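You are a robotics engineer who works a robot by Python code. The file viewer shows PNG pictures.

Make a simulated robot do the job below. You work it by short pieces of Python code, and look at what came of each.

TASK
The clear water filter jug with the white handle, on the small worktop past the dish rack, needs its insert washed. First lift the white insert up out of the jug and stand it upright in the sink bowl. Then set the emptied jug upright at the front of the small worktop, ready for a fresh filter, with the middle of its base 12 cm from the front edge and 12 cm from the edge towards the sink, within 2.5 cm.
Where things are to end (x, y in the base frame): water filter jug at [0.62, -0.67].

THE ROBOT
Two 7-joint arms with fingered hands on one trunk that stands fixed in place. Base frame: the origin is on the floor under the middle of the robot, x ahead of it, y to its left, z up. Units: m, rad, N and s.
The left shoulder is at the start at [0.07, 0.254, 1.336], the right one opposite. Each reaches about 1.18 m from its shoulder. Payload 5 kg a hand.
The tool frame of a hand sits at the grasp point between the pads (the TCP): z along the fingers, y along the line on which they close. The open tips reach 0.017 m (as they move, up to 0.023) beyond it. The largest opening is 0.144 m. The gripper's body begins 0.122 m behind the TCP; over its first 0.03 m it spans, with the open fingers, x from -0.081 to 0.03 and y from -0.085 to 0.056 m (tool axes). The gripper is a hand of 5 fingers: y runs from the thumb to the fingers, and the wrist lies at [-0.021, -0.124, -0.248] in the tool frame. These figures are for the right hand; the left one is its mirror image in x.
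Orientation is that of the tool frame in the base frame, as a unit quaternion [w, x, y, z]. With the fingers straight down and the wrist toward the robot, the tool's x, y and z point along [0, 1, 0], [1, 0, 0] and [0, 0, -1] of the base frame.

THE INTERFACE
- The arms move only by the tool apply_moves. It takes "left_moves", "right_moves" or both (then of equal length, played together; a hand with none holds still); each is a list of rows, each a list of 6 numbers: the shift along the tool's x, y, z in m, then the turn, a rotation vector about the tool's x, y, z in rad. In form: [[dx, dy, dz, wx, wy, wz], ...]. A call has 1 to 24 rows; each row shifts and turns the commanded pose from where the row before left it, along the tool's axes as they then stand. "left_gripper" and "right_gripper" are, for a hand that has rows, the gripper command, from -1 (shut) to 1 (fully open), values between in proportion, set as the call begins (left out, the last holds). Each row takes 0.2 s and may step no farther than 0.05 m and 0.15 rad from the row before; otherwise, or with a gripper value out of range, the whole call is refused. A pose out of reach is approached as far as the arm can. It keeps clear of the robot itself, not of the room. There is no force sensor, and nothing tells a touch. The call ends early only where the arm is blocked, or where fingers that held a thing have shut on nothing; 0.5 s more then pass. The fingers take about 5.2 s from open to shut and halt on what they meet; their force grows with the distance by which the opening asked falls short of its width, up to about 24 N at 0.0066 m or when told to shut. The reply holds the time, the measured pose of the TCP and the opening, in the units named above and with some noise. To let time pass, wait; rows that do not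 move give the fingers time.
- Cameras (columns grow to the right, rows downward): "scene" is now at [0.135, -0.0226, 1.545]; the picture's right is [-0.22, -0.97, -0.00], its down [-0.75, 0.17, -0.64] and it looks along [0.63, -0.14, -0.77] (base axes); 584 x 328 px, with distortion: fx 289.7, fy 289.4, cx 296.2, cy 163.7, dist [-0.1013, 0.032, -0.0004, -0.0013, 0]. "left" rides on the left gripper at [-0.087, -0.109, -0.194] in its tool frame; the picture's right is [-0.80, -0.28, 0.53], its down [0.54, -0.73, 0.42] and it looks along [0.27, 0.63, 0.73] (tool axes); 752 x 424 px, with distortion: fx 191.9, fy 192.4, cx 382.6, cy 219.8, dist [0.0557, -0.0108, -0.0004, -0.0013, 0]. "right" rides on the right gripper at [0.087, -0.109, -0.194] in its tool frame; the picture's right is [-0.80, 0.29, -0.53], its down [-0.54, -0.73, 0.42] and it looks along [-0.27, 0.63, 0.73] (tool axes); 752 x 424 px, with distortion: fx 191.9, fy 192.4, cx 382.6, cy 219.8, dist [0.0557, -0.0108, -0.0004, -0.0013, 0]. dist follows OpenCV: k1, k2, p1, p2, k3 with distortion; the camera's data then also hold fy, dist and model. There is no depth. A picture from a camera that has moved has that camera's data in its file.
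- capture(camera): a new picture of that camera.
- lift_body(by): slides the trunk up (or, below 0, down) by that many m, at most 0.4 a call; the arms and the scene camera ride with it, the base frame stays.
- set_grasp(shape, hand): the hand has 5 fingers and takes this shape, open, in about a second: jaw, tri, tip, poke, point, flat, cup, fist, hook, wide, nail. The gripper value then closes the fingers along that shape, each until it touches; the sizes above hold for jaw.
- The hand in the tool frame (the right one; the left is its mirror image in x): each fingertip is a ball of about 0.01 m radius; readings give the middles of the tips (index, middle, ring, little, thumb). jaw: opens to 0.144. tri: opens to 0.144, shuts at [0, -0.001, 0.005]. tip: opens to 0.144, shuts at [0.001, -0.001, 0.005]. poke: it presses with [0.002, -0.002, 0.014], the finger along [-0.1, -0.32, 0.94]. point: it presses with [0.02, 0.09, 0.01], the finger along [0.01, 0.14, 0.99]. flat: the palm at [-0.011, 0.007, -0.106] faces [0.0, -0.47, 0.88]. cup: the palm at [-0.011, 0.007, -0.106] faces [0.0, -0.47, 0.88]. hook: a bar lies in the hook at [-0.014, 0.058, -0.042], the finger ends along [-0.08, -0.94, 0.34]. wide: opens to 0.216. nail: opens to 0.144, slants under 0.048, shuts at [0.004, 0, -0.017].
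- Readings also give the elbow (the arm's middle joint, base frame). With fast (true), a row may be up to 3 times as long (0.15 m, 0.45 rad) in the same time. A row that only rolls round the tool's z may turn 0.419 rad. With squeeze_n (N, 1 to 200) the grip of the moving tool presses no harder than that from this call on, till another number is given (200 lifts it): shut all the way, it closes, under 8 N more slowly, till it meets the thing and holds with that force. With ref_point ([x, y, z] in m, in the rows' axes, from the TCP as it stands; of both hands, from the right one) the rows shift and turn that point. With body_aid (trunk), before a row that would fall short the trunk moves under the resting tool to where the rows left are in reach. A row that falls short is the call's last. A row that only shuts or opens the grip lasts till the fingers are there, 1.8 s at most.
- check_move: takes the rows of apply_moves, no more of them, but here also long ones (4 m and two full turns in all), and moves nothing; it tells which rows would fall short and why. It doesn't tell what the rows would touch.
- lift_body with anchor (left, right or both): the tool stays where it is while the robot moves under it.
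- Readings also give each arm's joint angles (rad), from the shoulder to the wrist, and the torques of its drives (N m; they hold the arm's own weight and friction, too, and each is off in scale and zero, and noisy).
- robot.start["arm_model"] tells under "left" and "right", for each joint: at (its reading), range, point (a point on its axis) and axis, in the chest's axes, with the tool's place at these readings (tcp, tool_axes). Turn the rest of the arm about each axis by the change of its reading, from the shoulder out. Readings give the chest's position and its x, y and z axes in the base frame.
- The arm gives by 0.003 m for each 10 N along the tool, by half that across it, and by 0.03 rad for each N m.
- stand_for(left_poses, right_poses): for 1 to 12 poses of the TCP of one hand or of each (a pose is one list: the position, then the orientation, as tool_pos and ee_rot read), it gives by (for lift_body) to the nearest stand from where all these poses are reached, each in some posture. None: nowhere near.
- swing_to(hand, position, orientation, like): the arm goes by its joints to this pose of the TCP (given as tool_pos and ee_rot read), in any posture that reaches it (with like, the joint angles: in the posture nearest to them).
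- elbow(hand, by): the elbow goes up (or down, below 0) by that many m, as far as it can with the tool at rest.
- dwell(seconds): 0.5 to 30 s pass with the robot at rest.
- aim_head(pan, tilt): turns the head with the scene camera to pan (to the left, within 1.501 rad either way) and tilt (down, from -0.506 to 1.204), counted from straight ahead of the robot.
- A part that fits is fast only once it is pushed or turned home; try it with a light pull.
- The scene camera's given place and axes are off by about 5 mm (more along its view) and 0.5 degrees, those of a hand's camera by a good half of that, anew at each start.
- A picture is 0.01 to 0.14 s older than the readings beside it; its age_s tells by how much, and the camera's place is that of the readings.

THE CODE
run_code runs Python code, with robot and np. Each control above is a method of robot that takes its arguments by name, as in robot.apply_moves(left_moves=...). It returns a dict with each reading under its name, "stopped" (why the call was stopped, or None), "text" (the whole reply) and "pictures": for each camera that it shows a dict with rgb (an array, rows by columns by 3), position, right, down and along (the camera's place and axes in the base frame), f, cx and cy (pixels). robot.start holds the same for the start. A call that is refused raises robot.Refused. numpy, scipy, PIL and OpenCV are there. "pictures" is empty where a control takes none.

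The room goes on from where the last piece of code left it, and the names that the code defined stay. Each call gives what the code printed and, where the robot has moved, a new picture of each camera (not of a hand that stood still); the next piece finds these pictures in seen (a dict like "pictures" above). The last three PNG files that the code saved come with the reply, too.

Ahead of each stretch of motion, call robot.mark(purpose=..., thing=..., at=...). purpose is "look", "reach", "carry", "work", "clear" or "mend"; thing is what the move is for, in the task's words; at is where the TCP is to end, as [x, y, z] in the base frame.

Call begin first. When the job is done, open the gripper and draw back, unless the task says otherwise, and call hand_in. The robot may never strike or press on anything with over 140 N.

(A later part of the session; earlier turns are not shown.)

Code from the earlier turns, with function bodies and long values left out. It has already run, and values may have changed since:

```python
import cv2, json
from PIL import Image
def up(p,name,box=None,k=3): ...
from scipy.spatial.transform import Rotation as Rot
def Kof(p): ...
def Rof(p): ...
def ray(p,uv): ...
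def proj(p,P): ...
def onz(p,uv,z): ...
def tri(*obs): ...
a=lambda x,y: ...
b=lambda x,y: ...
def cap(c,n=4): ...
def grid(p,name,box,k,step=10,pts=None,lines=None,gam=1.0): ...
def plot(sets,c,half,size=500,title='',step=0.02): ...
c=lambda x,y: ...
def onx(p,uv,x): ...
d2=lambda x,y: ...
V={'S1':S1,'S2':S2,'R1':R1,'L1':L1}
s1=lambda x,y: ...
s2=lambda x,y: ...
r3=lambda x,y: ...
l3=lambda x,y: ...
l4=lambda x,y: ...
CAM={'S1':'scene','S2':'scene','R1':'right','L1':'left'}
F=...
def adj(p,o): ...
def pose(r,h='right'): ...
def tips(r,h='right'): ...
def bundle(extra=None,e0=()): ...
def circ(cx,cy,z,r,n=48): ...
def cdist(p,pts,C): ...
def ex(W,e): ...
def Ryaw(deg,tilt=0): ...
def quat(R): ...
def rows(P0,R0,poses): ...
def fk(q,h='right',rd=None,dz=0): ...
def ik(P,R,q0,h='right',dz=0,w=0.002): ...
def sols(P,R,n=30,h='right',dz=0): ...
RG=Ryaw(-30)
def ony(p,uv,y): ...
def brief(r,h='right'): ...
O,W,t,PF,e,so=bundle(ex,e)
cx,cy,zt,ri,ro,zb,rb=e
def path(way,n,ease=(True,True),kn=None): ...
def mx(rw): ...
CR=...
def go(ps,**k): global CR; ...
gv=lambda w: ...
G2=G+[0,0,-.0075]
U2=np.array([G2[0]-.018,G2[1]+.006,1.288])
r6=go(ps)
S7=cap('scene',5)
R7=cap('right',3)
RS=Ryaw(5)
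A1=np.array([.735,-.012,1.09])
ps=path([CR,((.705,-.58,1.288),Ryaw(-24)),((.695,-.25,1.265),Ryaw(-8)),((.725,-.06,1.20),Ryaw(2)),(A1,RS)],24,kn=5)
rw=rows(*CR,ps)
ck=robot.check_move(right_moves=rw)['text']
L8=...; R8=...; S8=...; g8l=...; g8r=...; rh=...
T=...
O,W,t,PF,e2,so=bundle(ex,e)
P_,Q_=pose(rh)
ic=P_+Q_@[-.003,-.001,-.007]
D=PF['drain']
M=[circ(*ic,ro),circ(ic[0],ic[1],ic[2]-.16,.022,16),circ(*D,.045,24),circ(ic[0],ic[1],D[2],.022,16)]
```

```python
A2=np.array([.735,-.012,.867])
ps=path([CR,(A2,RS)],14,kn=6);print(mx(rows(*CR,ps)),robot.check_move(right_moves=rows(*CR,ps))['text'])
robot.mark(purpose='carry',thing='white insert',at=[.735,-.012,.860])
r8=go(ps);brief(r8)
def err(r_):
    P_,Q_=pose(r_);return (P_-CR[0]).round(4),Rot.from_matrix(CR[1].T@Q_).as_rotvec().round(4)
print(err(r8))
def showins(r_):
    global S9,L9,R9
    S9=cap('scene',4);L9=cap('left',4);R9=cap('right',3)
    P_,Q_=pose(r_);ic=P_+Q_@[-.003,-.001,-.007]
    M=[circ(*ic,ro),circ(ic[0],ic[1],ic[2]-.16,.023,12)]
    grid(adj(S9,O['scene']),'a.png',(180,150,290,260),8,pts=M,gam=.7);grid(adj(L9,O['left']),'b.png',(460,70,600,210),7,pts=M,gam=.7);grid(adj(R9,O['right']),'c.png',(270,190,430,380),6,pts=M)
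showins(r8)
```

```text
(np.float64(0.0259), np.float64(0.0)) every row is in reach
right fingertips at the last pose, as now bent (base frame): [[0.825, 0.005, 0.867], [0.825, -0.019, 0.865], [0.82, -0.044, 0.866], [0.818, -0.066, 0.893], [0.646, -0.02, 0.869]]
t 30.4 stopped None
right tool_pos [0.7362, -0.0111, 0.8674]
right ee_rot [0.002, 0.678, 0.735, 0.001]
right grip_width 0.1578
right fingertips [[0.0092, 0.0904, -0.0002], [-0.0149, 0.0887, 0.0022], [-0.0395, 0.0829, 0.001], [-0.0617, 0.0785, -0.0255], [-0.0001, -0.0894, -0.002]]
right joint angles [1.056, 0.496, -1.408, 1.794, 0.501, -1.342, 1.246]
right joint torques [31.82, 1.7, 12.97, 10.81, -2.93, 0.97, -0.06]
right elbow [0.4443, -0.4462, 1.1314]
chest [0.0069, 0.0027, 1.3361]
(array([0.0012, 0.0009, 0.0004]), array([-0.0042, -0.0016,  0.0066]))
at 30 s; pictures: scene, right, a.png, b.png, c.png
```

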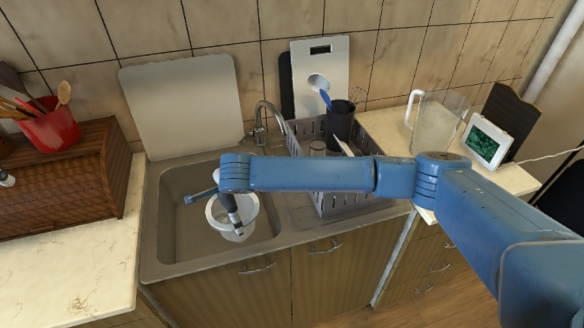

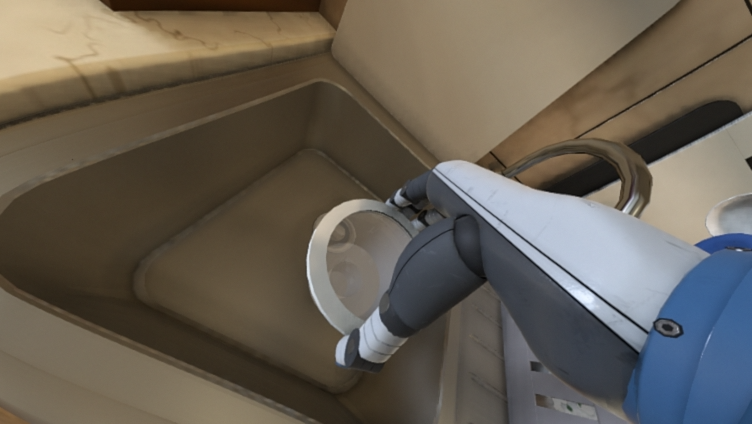

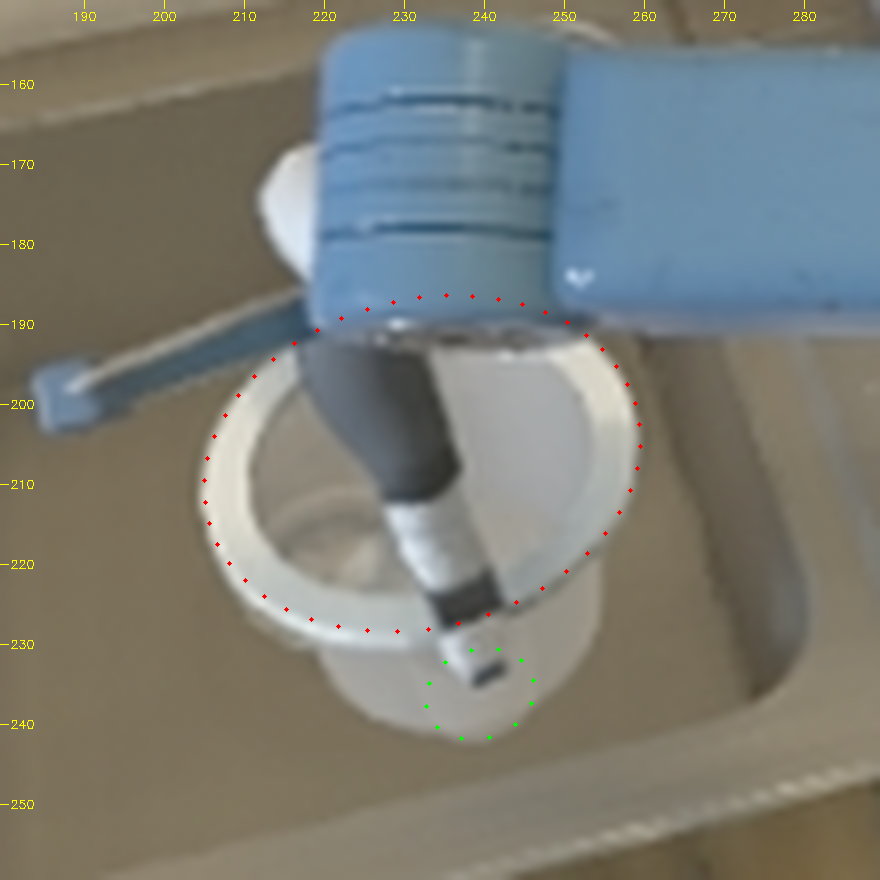

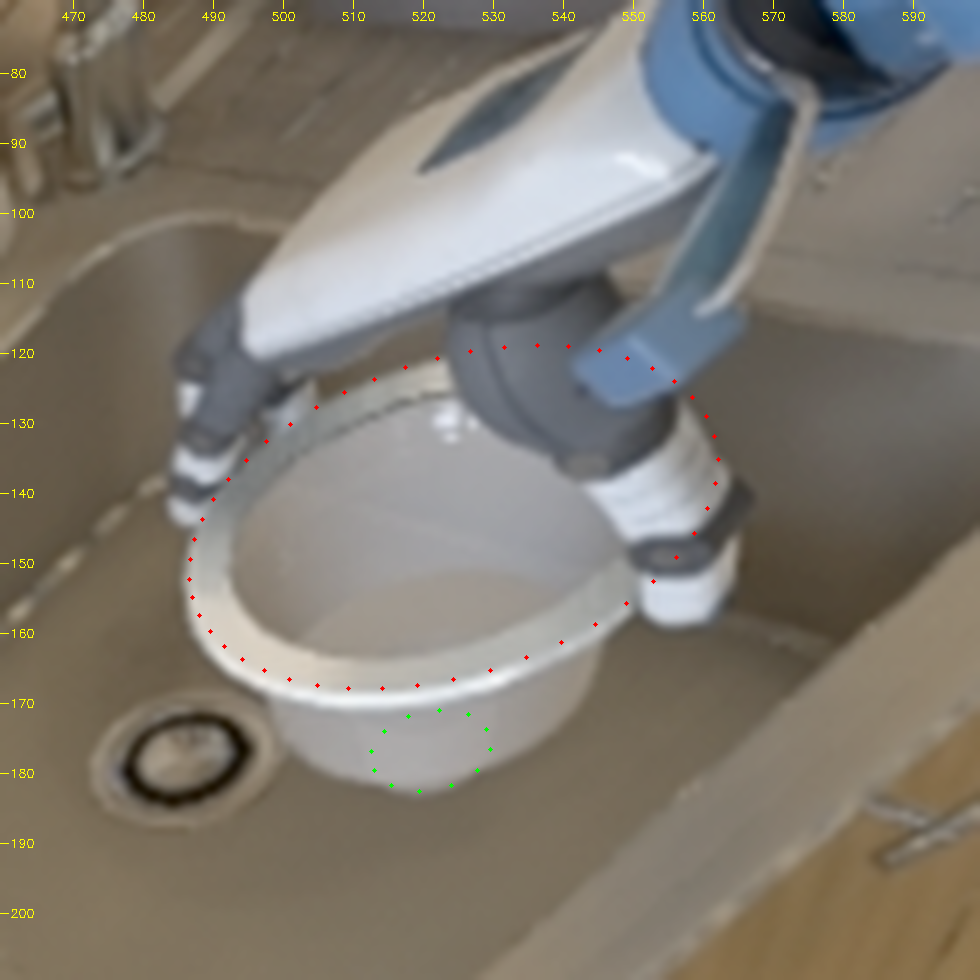

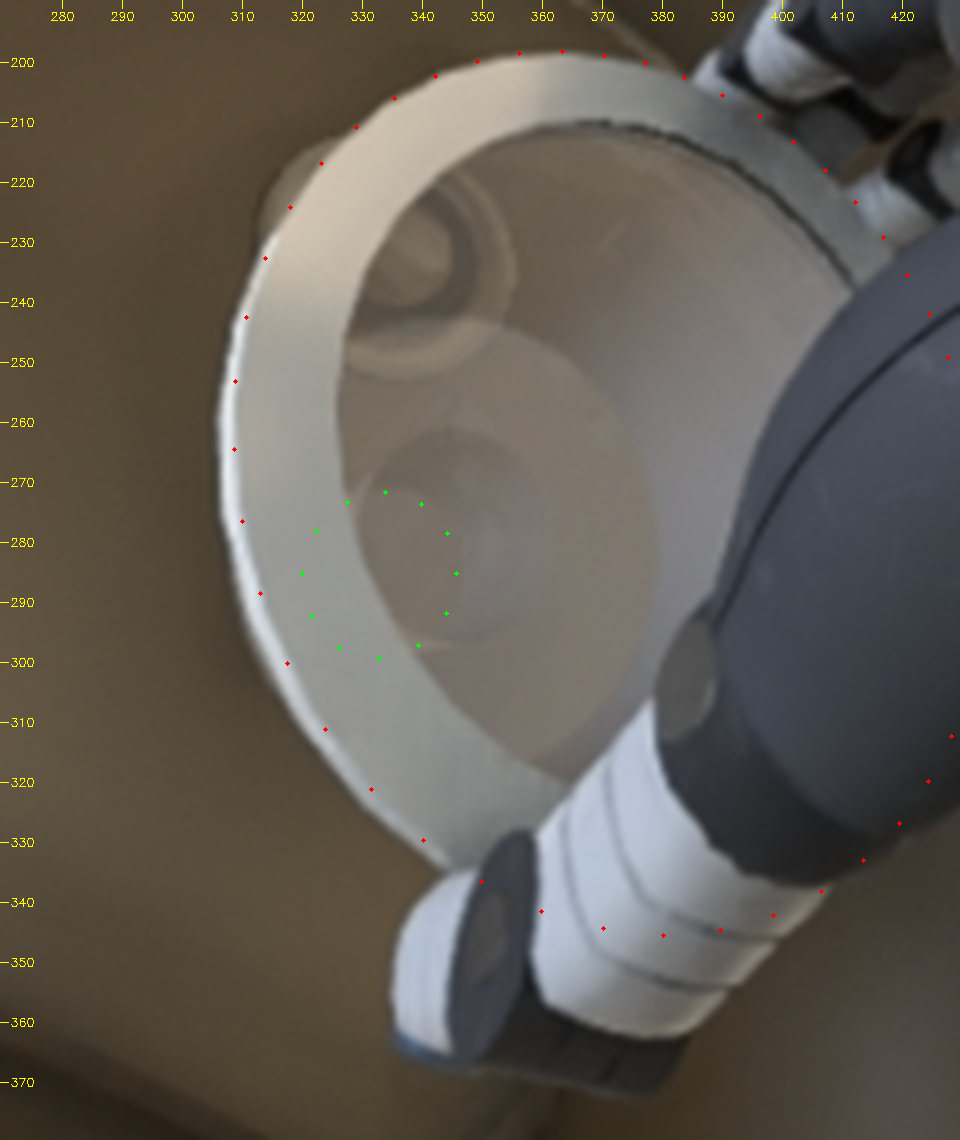

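```python
def Jz(r_):
    q=np.array(r_['right_joint angles']);p0=fk(q,rd=r_)[0]
    return np.array([(fk(q+1e-4*np.eye(7)[i],rd=r_)[0]-p0)[2]/1e-4 for i in range(7)])
J=Jz(r8);t0=np.array(r8['right_joint torques']);sg=np.array([1.2,1.2,.6,.6,.12,.12,.05]);print(J)
def fup(r_): 
    d=np.array(r_['right_joint torques'])-t0;return -float((d*J/sg**2).sum()/(J*J/sg**2).sum())
for dz in (.006,.003,.003,.003):
    r9=go([(CR[0]-[0,0,dz/2],RS),(CR[0]-[0,0,dz],RS)])
    f=fup(r9);print(CR[0],err(r9),r9['right_joint torques'],round(f,2),r9['right_fingertips'][0],r9['right_fingertips'][4],r9['stopped'])
    if f>2 or r9['stopped']:break
showins(r9)
```

```text
[ 0.6616 -0.1147  0.499   0.2204 -0.1081  0.0549  0.0127]
[ 0.735 -0.012  0.861] (array([-0.0009, -0.0007,  0.0006]), array([-0.0012, -0.0043,  0.001 ])) [32.34, 2.5, 13.16, 11.29, -2.85, 0.96, -0.02] -0.13 [0.0092, 0.0904, -0.0002] [0.0013, -0.0903, -0.0022] None
[ 0.735 -0.012  0.858] (array([-0.0006, -0.0006,  0.0009]), array([-0.0014, -0.0015,  0.001 ])) [29.8, 1.51, 11.5, 10.38, -2.39, 0.96, -0.11] 3.4 [0.0092, 0.0904, -0.0002] [0.0013, -0.0903, -0.0022] None
at 32 s; pictures: scene, right, a.png, b.png, c.png
```

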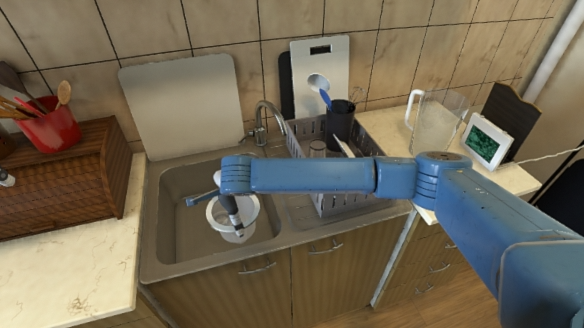

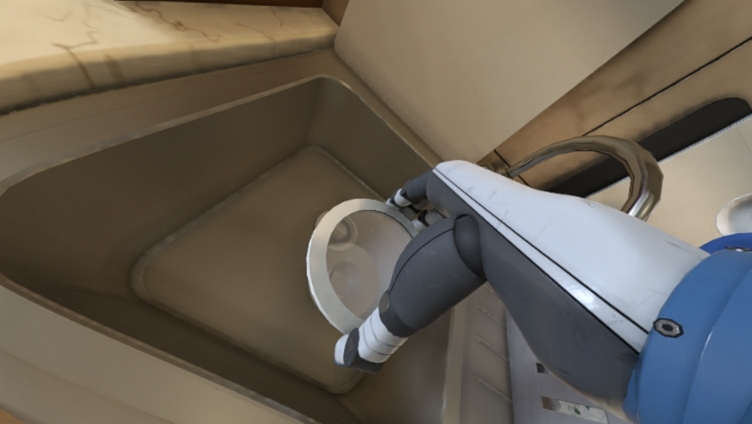

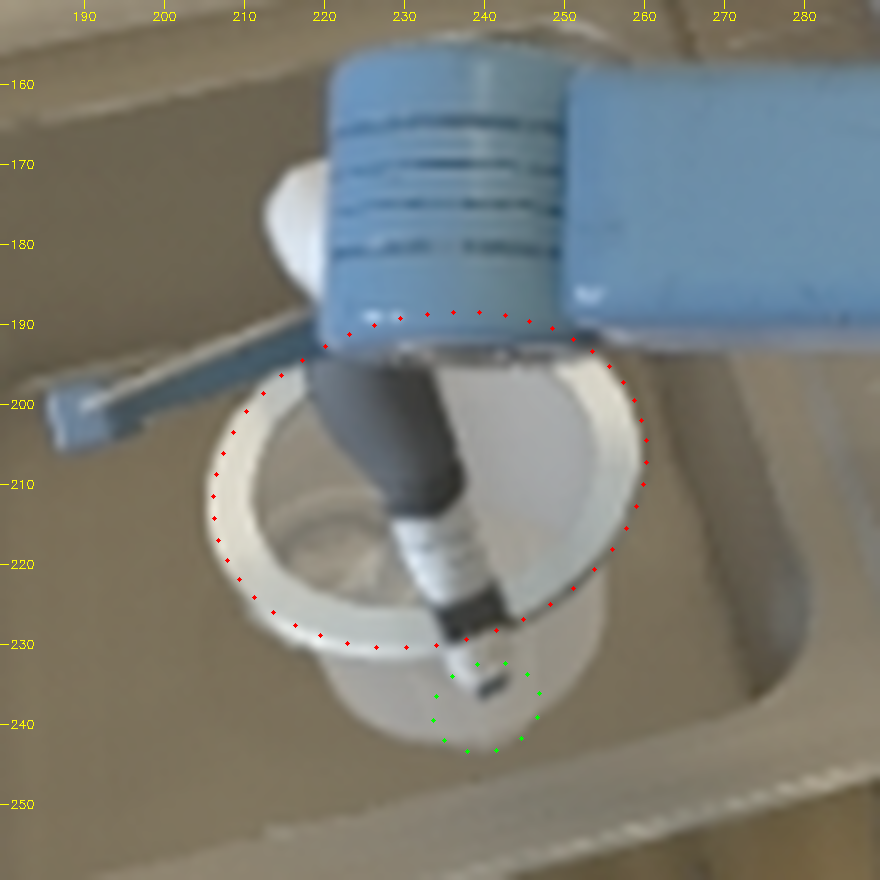

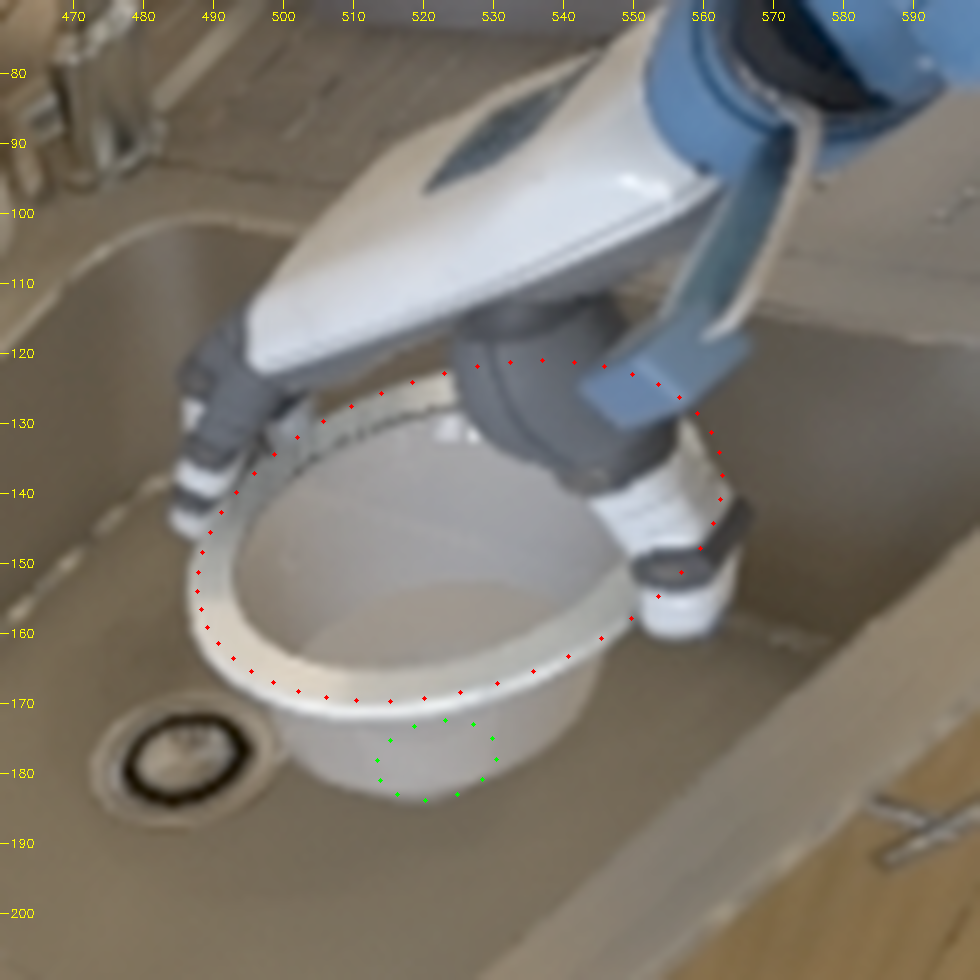

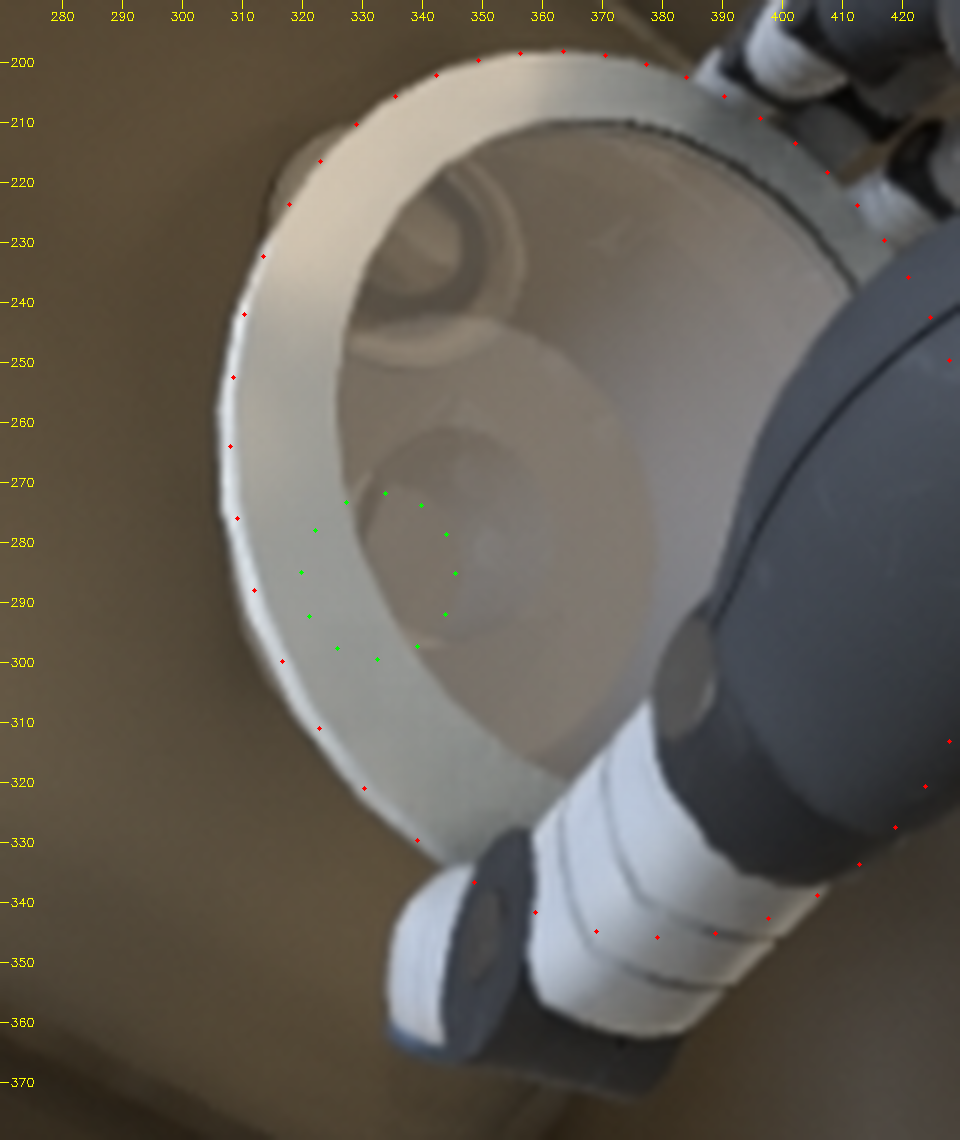

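```python
robot.mark(purpose='clear',thing='white insert',at=CR[0].tolist())
r10=go([CR]*4,right_gripper=gv(.195));brief(r10)
showins(r9)
```

```text
t 34.3 stopped None
right tool_pos [0.7345, -0.0126, 0.8589]
right ee_rot [0.001, 0.676, 0.737, 0.0]
right grip_width 0.195
right fingertips [[0.0089, 0.1077, -0.0133], [-0.0155, 0.1067, -0.0129], [-0.0388, 0.1077, -0.0185], [-0.0627, 0.1036, -0.0464], [-0.0002, -0.11, -0.0148]]
right joint angles [1.056, 0.499, -1.424, 1.787, 0.497, -1.323, 1.25]
right joint torques [31.2, 2.07, 12.28, 10.84, -2.65, 0.8, -0.16]
right elbow [0.4449, -0.4484, 1.1288]
chest [0.0067, 0.0027, 1.3358]
at 34 s; pictures: scene, right, a.png, b.png, c.png
```

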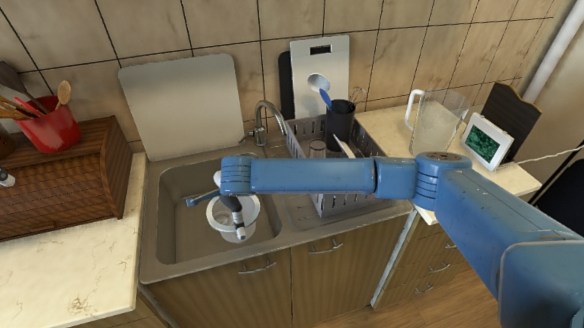

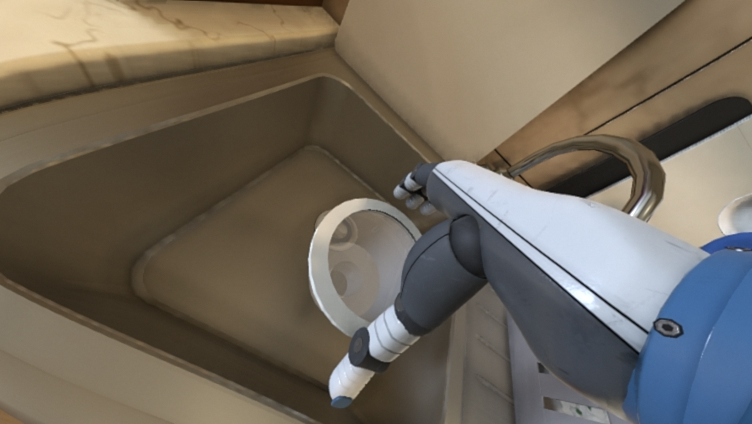

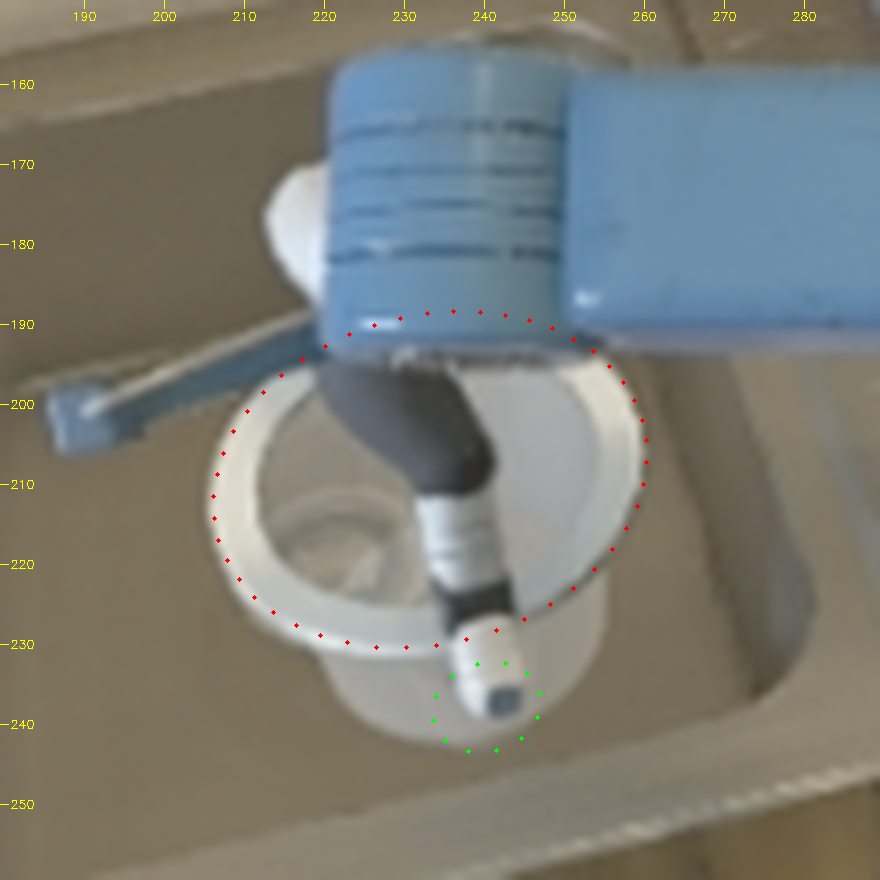

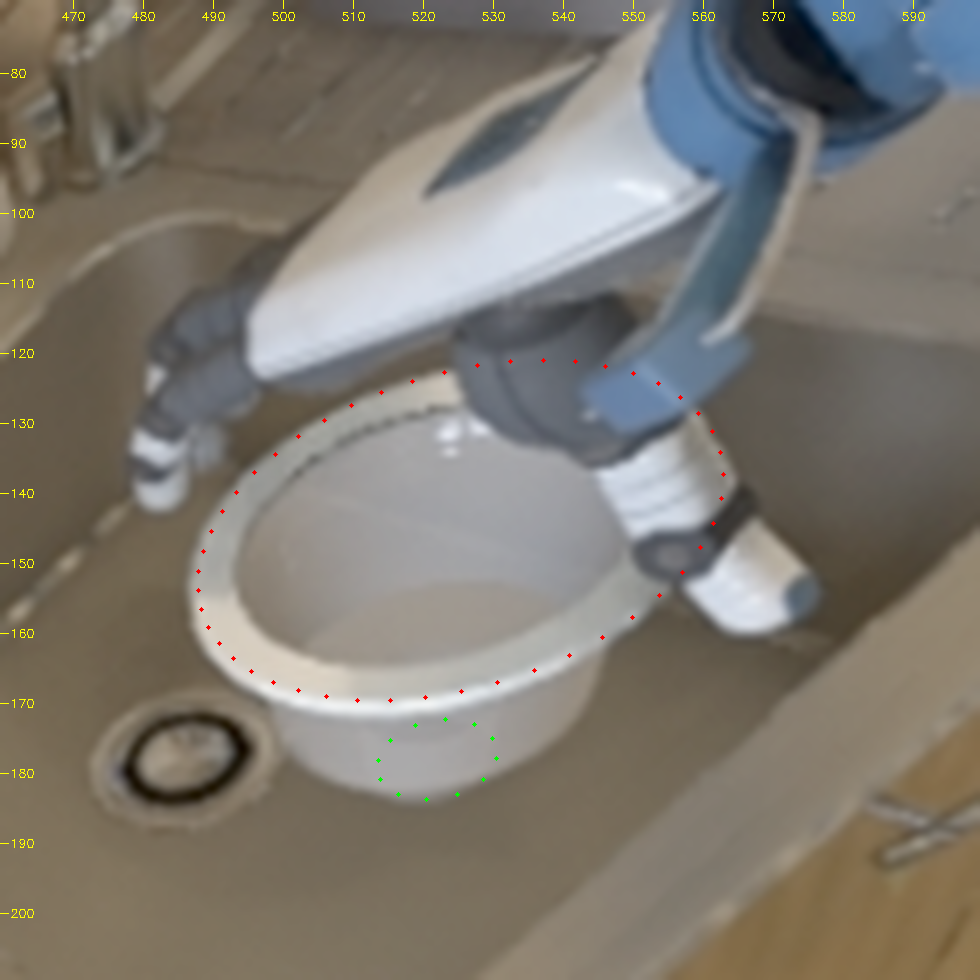

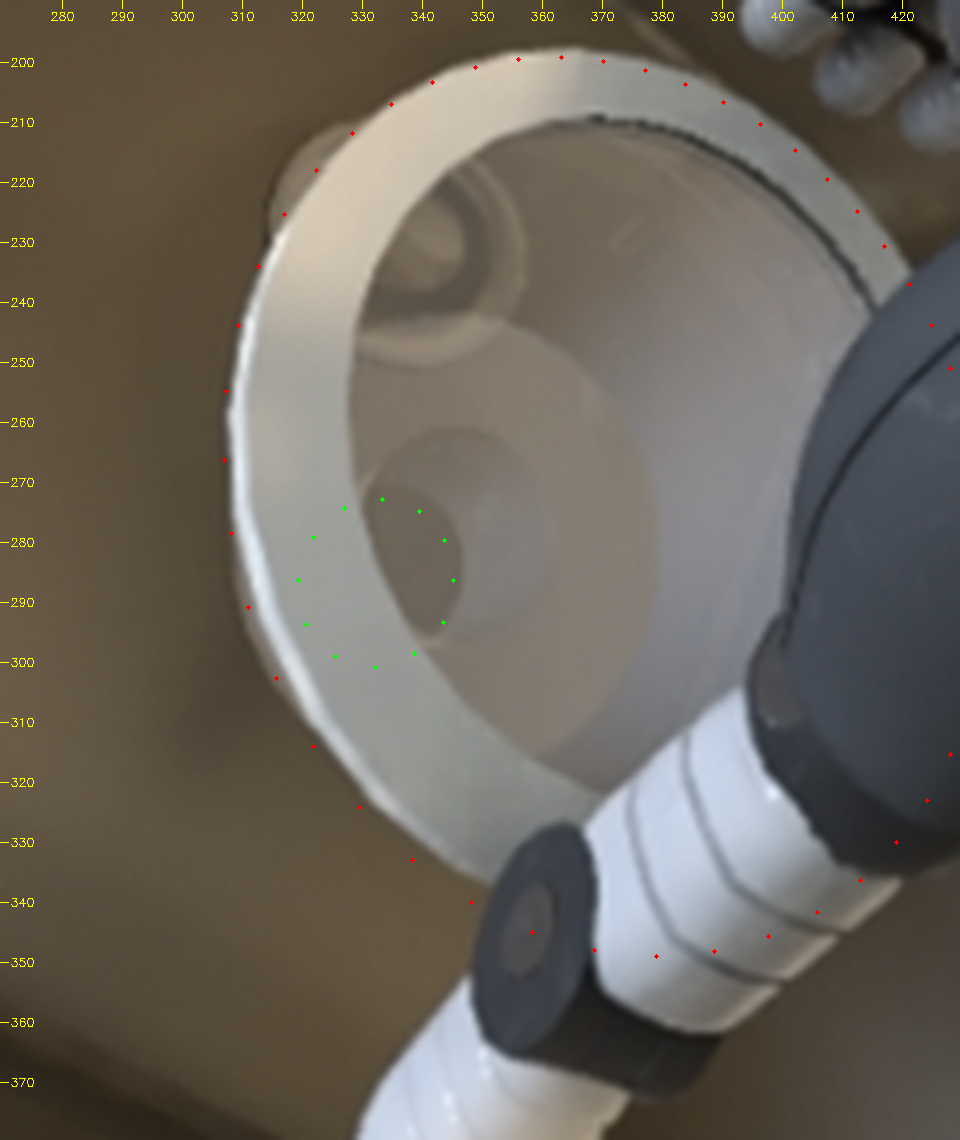

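```python
S10=cap('scene',8);Sa=adj(S10,O['scene'])
az=lambda d,r_,z:[cx+r_*np.cos(np.radians(d)),cy+r_*np.sin(np.radians(d)),z]
M=[circ(cx,cy,zt-.008,.077,24),circ(cx,cy,zb,rb,24),[az(200,.077,1.106),az(200,.09,1.106)],[az(150,.077,1.106)]]
grid(Sa,'a.png',(395,75,485,165),12,pts=M);grid(Sa,'b.png',(395,75,485,165),12)
grid(adj(R7,O['right']),'c.png',(265,215,385,335),8,pts=M)
```

```text
at 34 s; pictures: a.png, b.png, c.png
```

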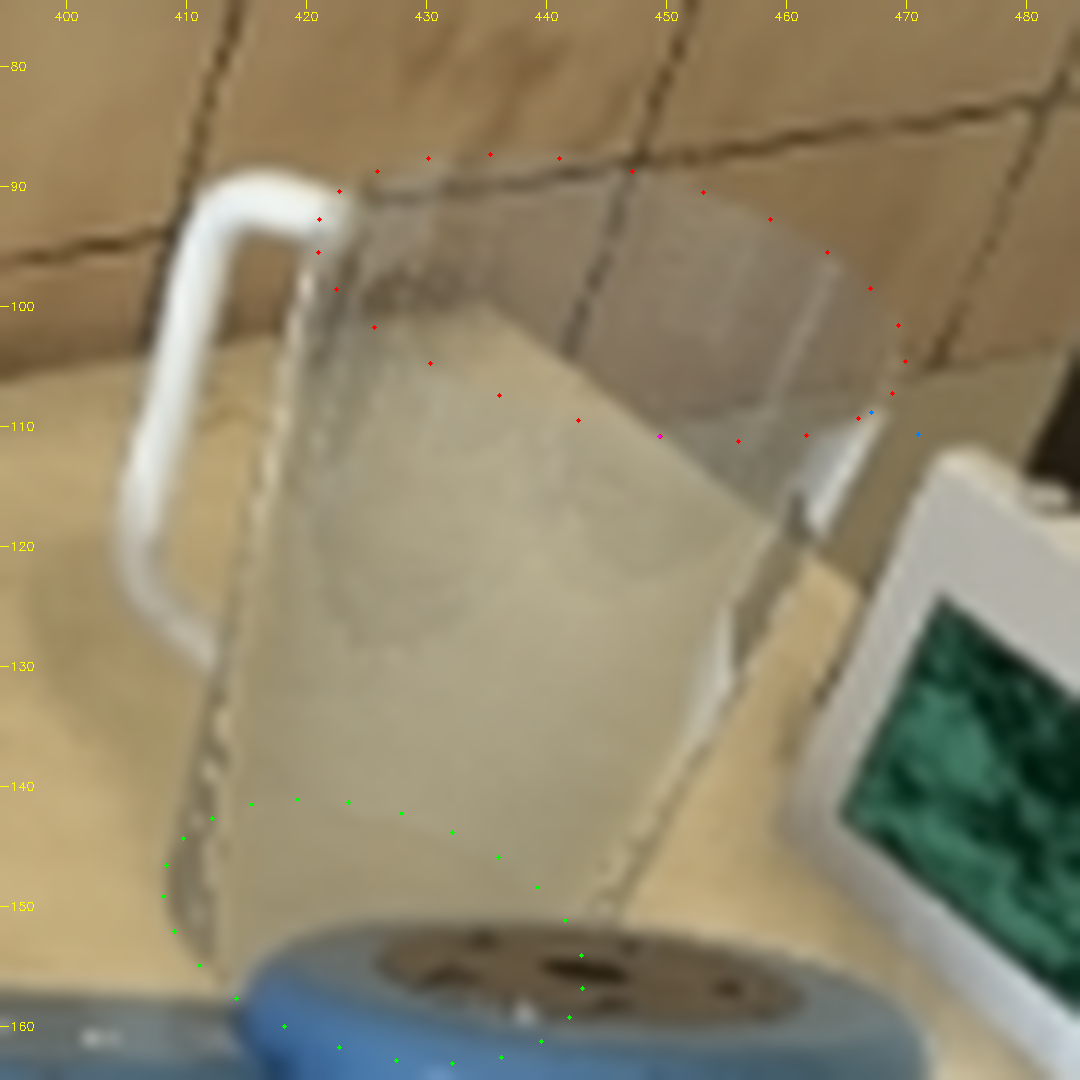

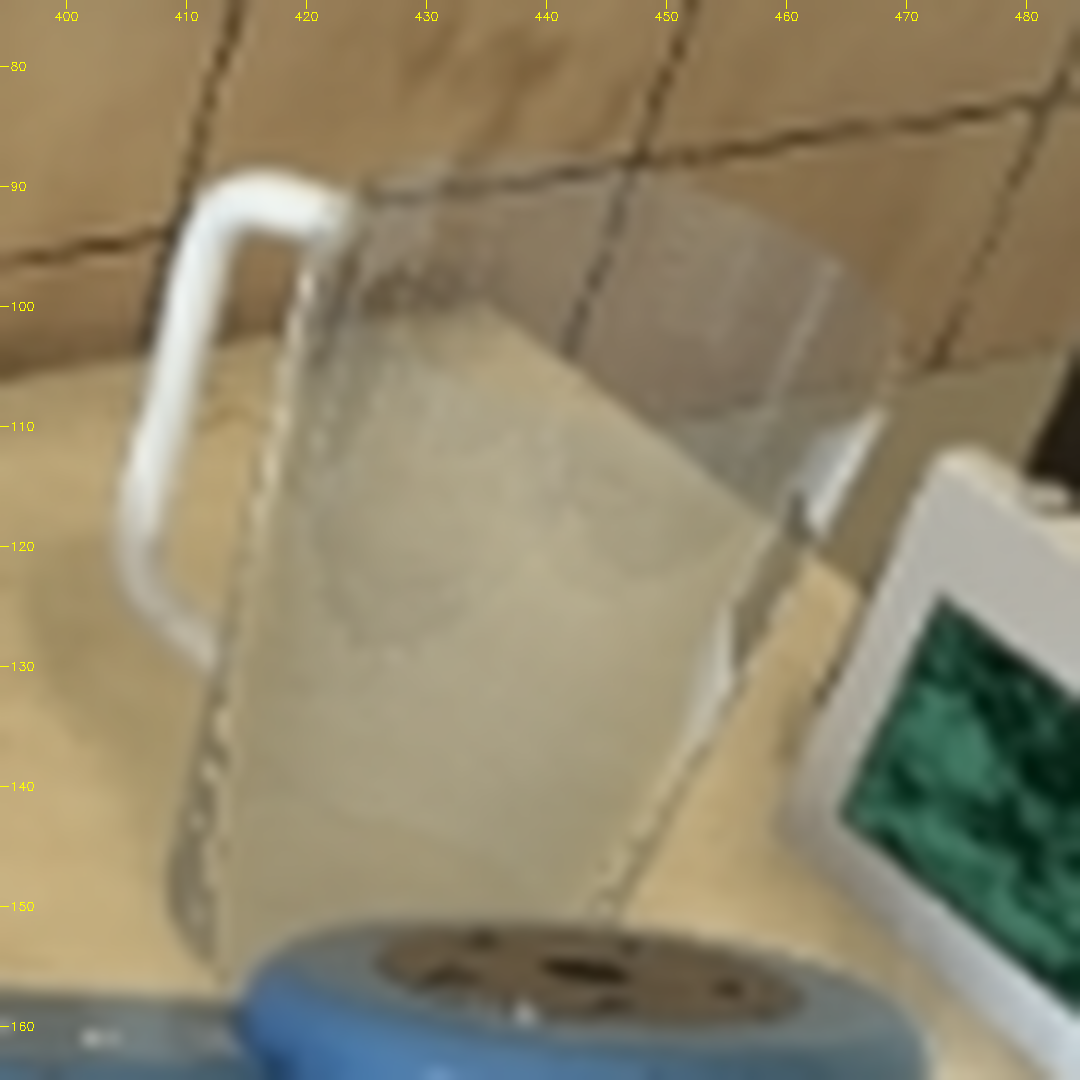

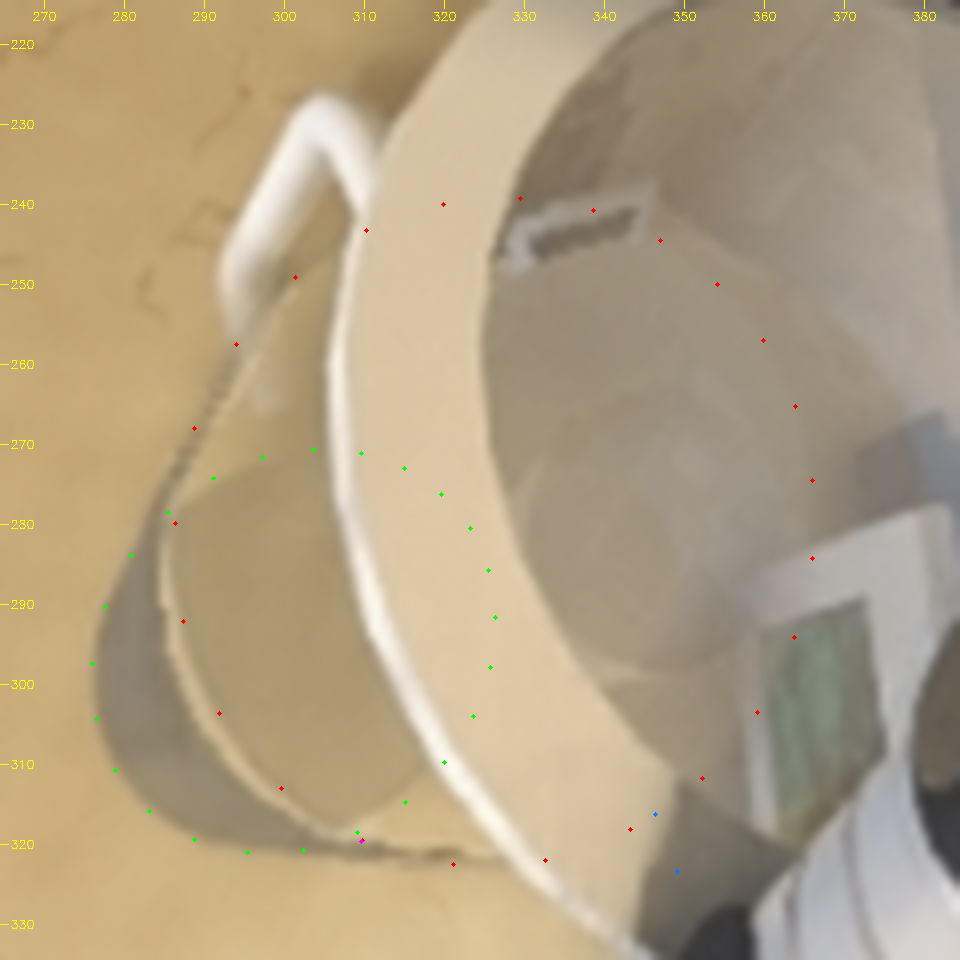

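```python
JG=np.array([cx,cy,1.088])+RG[:,0]*0.004
H=np.array([JG[0],JG[1],1.14])
ps=path([CR,((.73,-.018,.97),RS),((.69,-.17,1.115),Ryaw(-3)),((.705,-.5,1.165),Ryaw(-21)),((JG[0]-.012,JG[1]+.03,1.158),Ryaw(-29)),(H,RG)],24,kn=4.5)
rw=rows(*CR,ps);print(mx(rw));ck=robot.check_move(right_moves=rw)['text'];print(ck)
if 'short' not in ck and mx(rw)[0]<.05:
    robot.mark(purpose='reach',thing='water filter jug',at=JG.tolist())
    r11=go(ps,right_gripper=gv(.185));brief(r11)
    S11=cap('scene',4);R11=cap('right',5);Ra=adj(R11,O['right'])
    M=[circ(cx,cy,1.106,.077,24),circ(cx,cy,zb,rb,24),circ(.62,-.673,zb,rb,24),[[x,-.553,.882] for x in np.arange(.5,1.1,.03)]+[[.5,y,.882] for y in np.arange(-.553,-1.02,-.03)]]
    grid(Ra,'a.png',(160,140,480,424),4,pts=M);grid(adj(S11,O['scene']),'b.png',(370,70,570,240),6,pts=M)
```

```text
(np.float64(0.0511), np.float64(0.0422))
every row is in reach
right fingertips at the last pose, as now bent (base frame): [[0.868, -0.773, 1.154], [0.855, -0.795, 1.153], [0.844, -0.815, 1.158], [0.829, -0.834, 1.186], [0.675, -0.672, 1.154]]
at 34 s; pictures: scene
```

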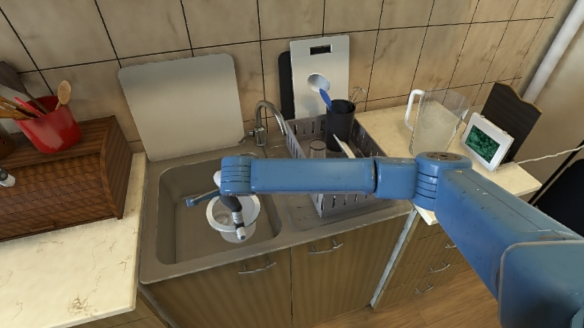

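```python
ps=path([CR,((.73,-.018,.97),RS),((.69,-.17,1.115),Ryaw(-3)),((.705,-.5,1.165),Ryaw(-21)),((JG[0]-.012,JG[1]+.03,1.158),Ryaw(-29)),(H,RG)],24,kn=3.7)
rw=rows(*CR,ps);print(mx(rw))
robot.mark(purpose='reach',thing='water filter jug',at=JG.tolist())
r11=go(ps,right_gripper=gv(.188));brief(r11)
S11=cap('scene',4);R11=cap('right',5);Ra=adj(R11,O['right'])
M=[circ(cx,cy,1.106,.077,24),circ(cx,cy,zb,rb,24),circ(.62,-.673,zb,rb,24),[[x,-.553,.882] for x in np.arange(.5,1.1,.03)]+[[.5,y,.882] for y in np.arange(-.553,-1.02,-.03)]]
grid(Ra,'a.png',(160,140,480,424),4,pts=M);grid(adj(S11,O['scene']),'b.png',(370,70,570,240),6,pts=M)
```

```text
(np.float64(0.0493), np.float64(0.0405))
t 40.2 stopped None
right tool_pos [0.7706, -0.7279, 1.1395]
right ee_rot [0.001, 0.865, 0.502, 0.0]
right grip_width 0.1882
right fingertips [[0.0075, 0.1031, -0.0113], [-0.0154, 0.1041, -0.0087], [-0.0393, 0.1047, -0.0157], [-0.0627, 0.1006, -0.0431], [-0.0002, -0.1055, -0.0105]]
right joint angles [1.244, 1.299, -1.028, 1.449, 1.066, -1.258, 0.658]
right joint torques [24.72, 12.87, 13.51, 3.69, -1.87, 2.07, -0.15]
right elbow [0.2221, -0.698, 1.303]
chest [0.0057, -0.0006, 1.3363]
at 40 s; pictures: scene, right, a.png, b.png
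```

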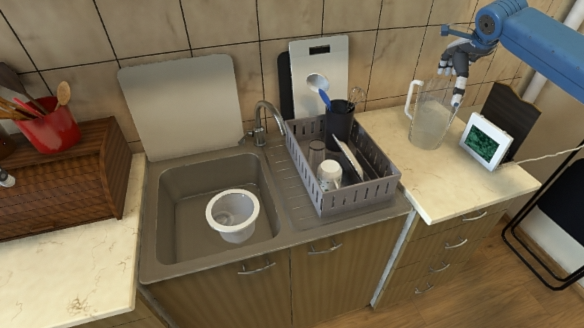

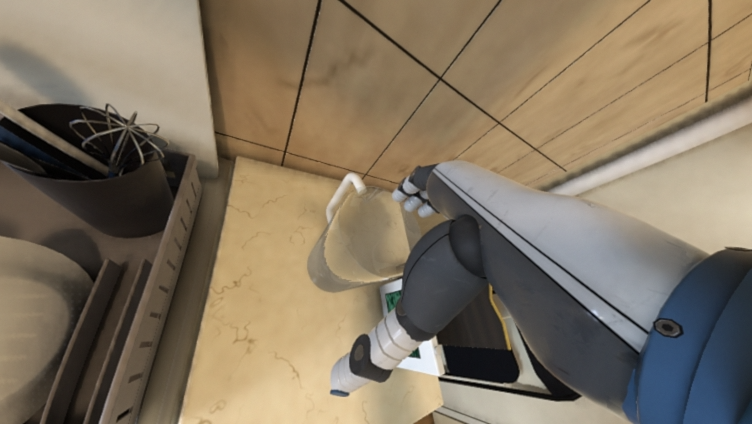

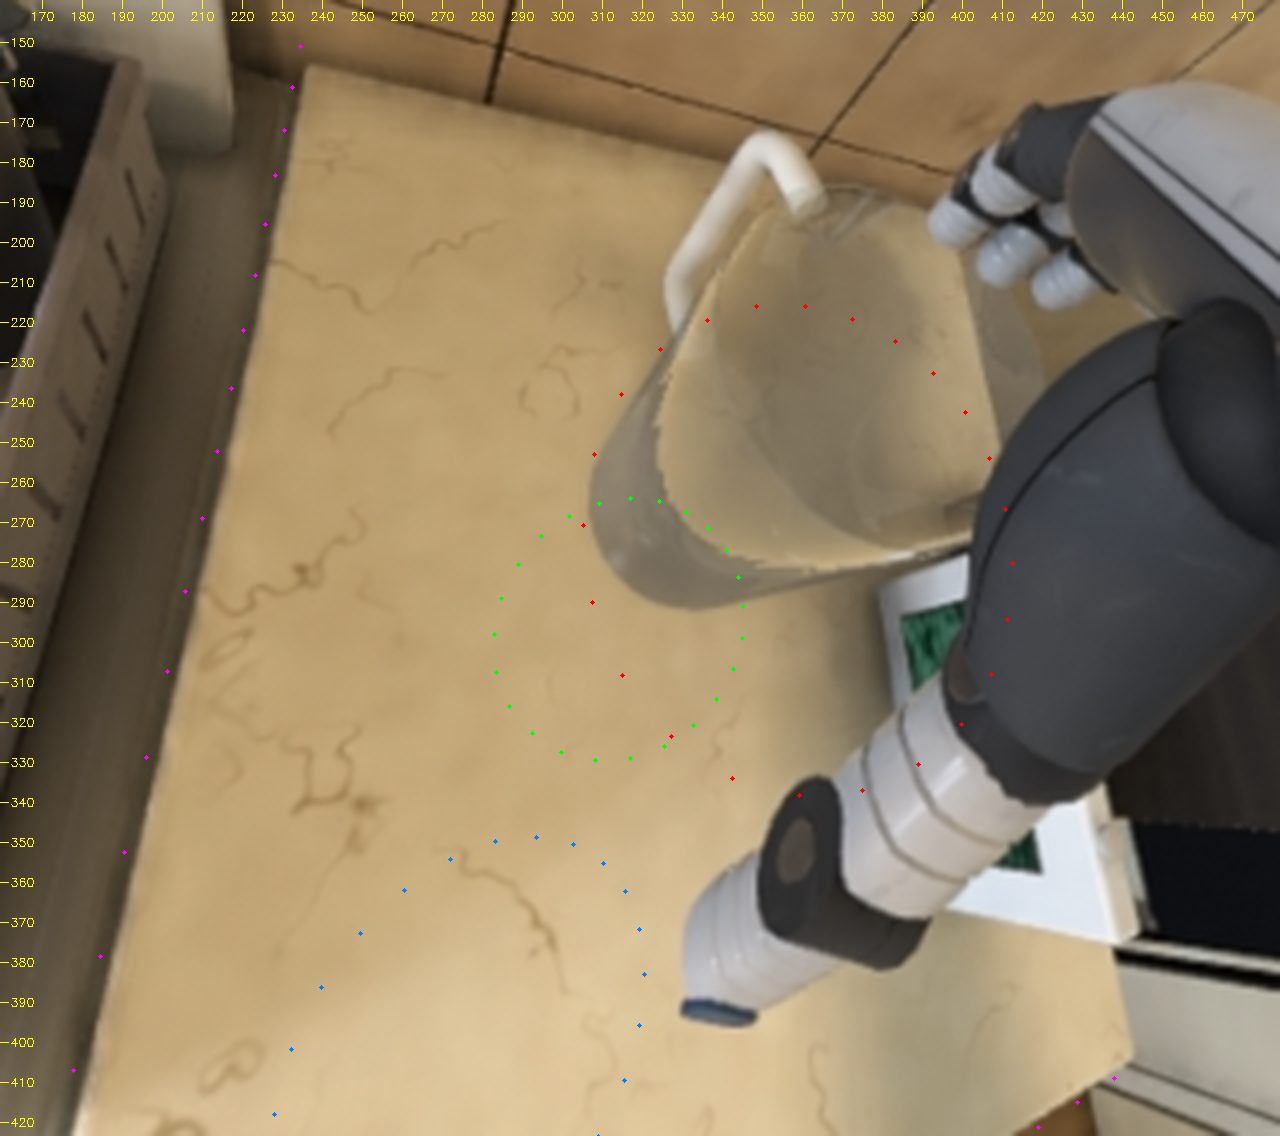

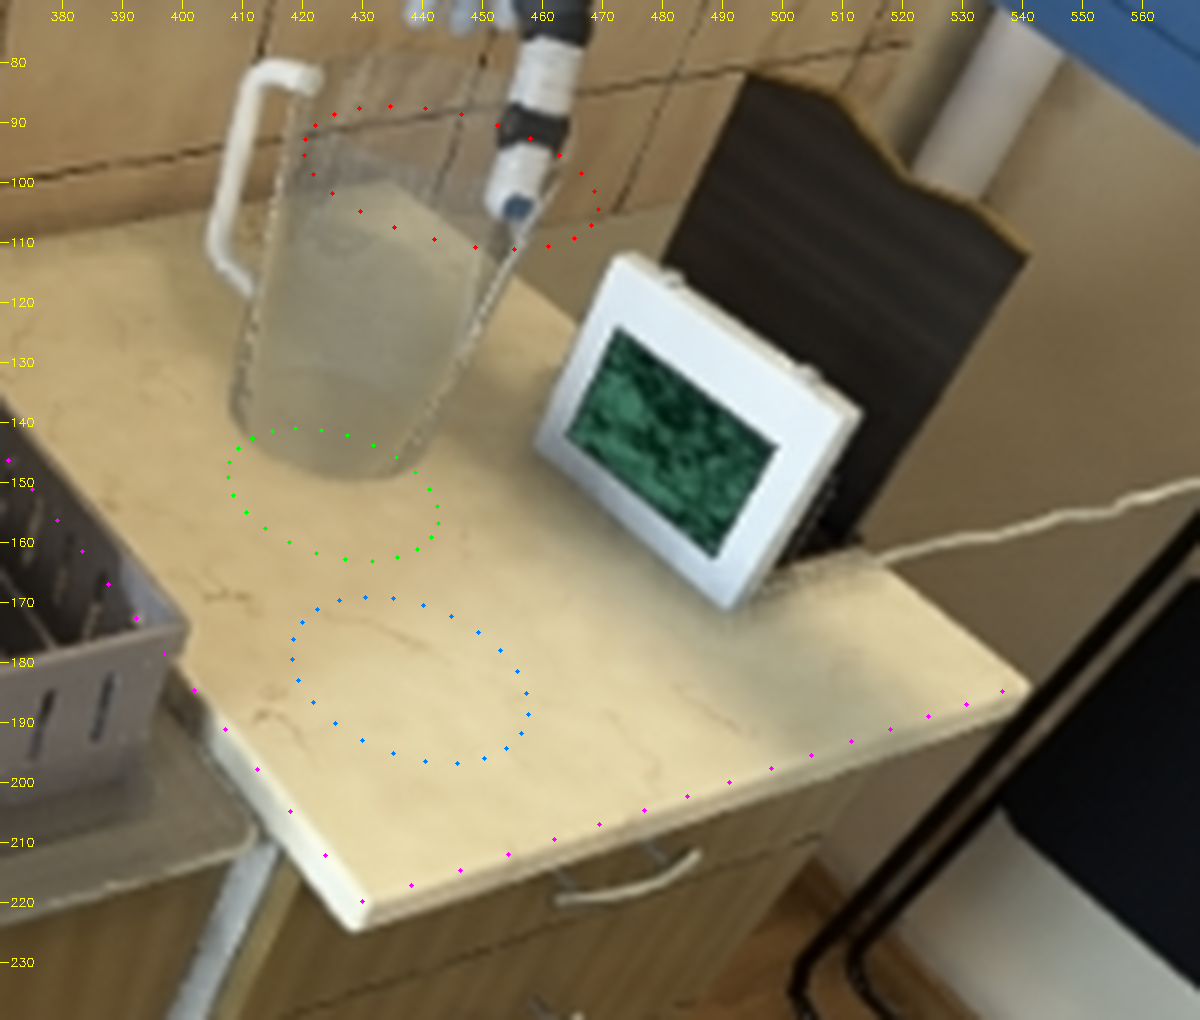

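```python
S12=cap('scene',6);R12=cap('right',6);Ra=adj(R12,O['right']);Sa=adj(S12,O['scene'])
print('change since last',np.abs(R12['rgb'][170:300,300:400].astype(float)-R11['rgb'][170:300,300:400]).mean())
print(r11['text'][:300])
gr=grid(Ra,'a.png',(295,160,435,305),8);gs=grid(Sa,'b.png',(395,65,485,160),12)
A_=cv2.resize(np.vstack([S10['rgb'][40:230,270:584],S12['rgb'][40:230,270:584]]),None,fx=3.5,fy=3.5,interpolation=cv2.INTER_CUBIC);Image.fromarray(A_).save('c.png')
```

```text
change since last 4.623846153846154
time_s: 40.2
left_tool_pos: [0.5578, 0.4026, 1.2002]
left_ee_rot: [-0.001, 0.792, 0.61, -0.002]
left_grip_width: 0.1435
left_shape: jaw
left_fingertips: [[-0.0093, 0.0807, 0.0051], [0.0165, 0.0822, 0.0053], [0.0386, 0.0835, 0.0006], [0.061, 0.0799, -0.0268], [-0.0006, -0.083, 0.0019]]
left_joint ang
at 40 s; pictures: a.png, b.png, c.png
```

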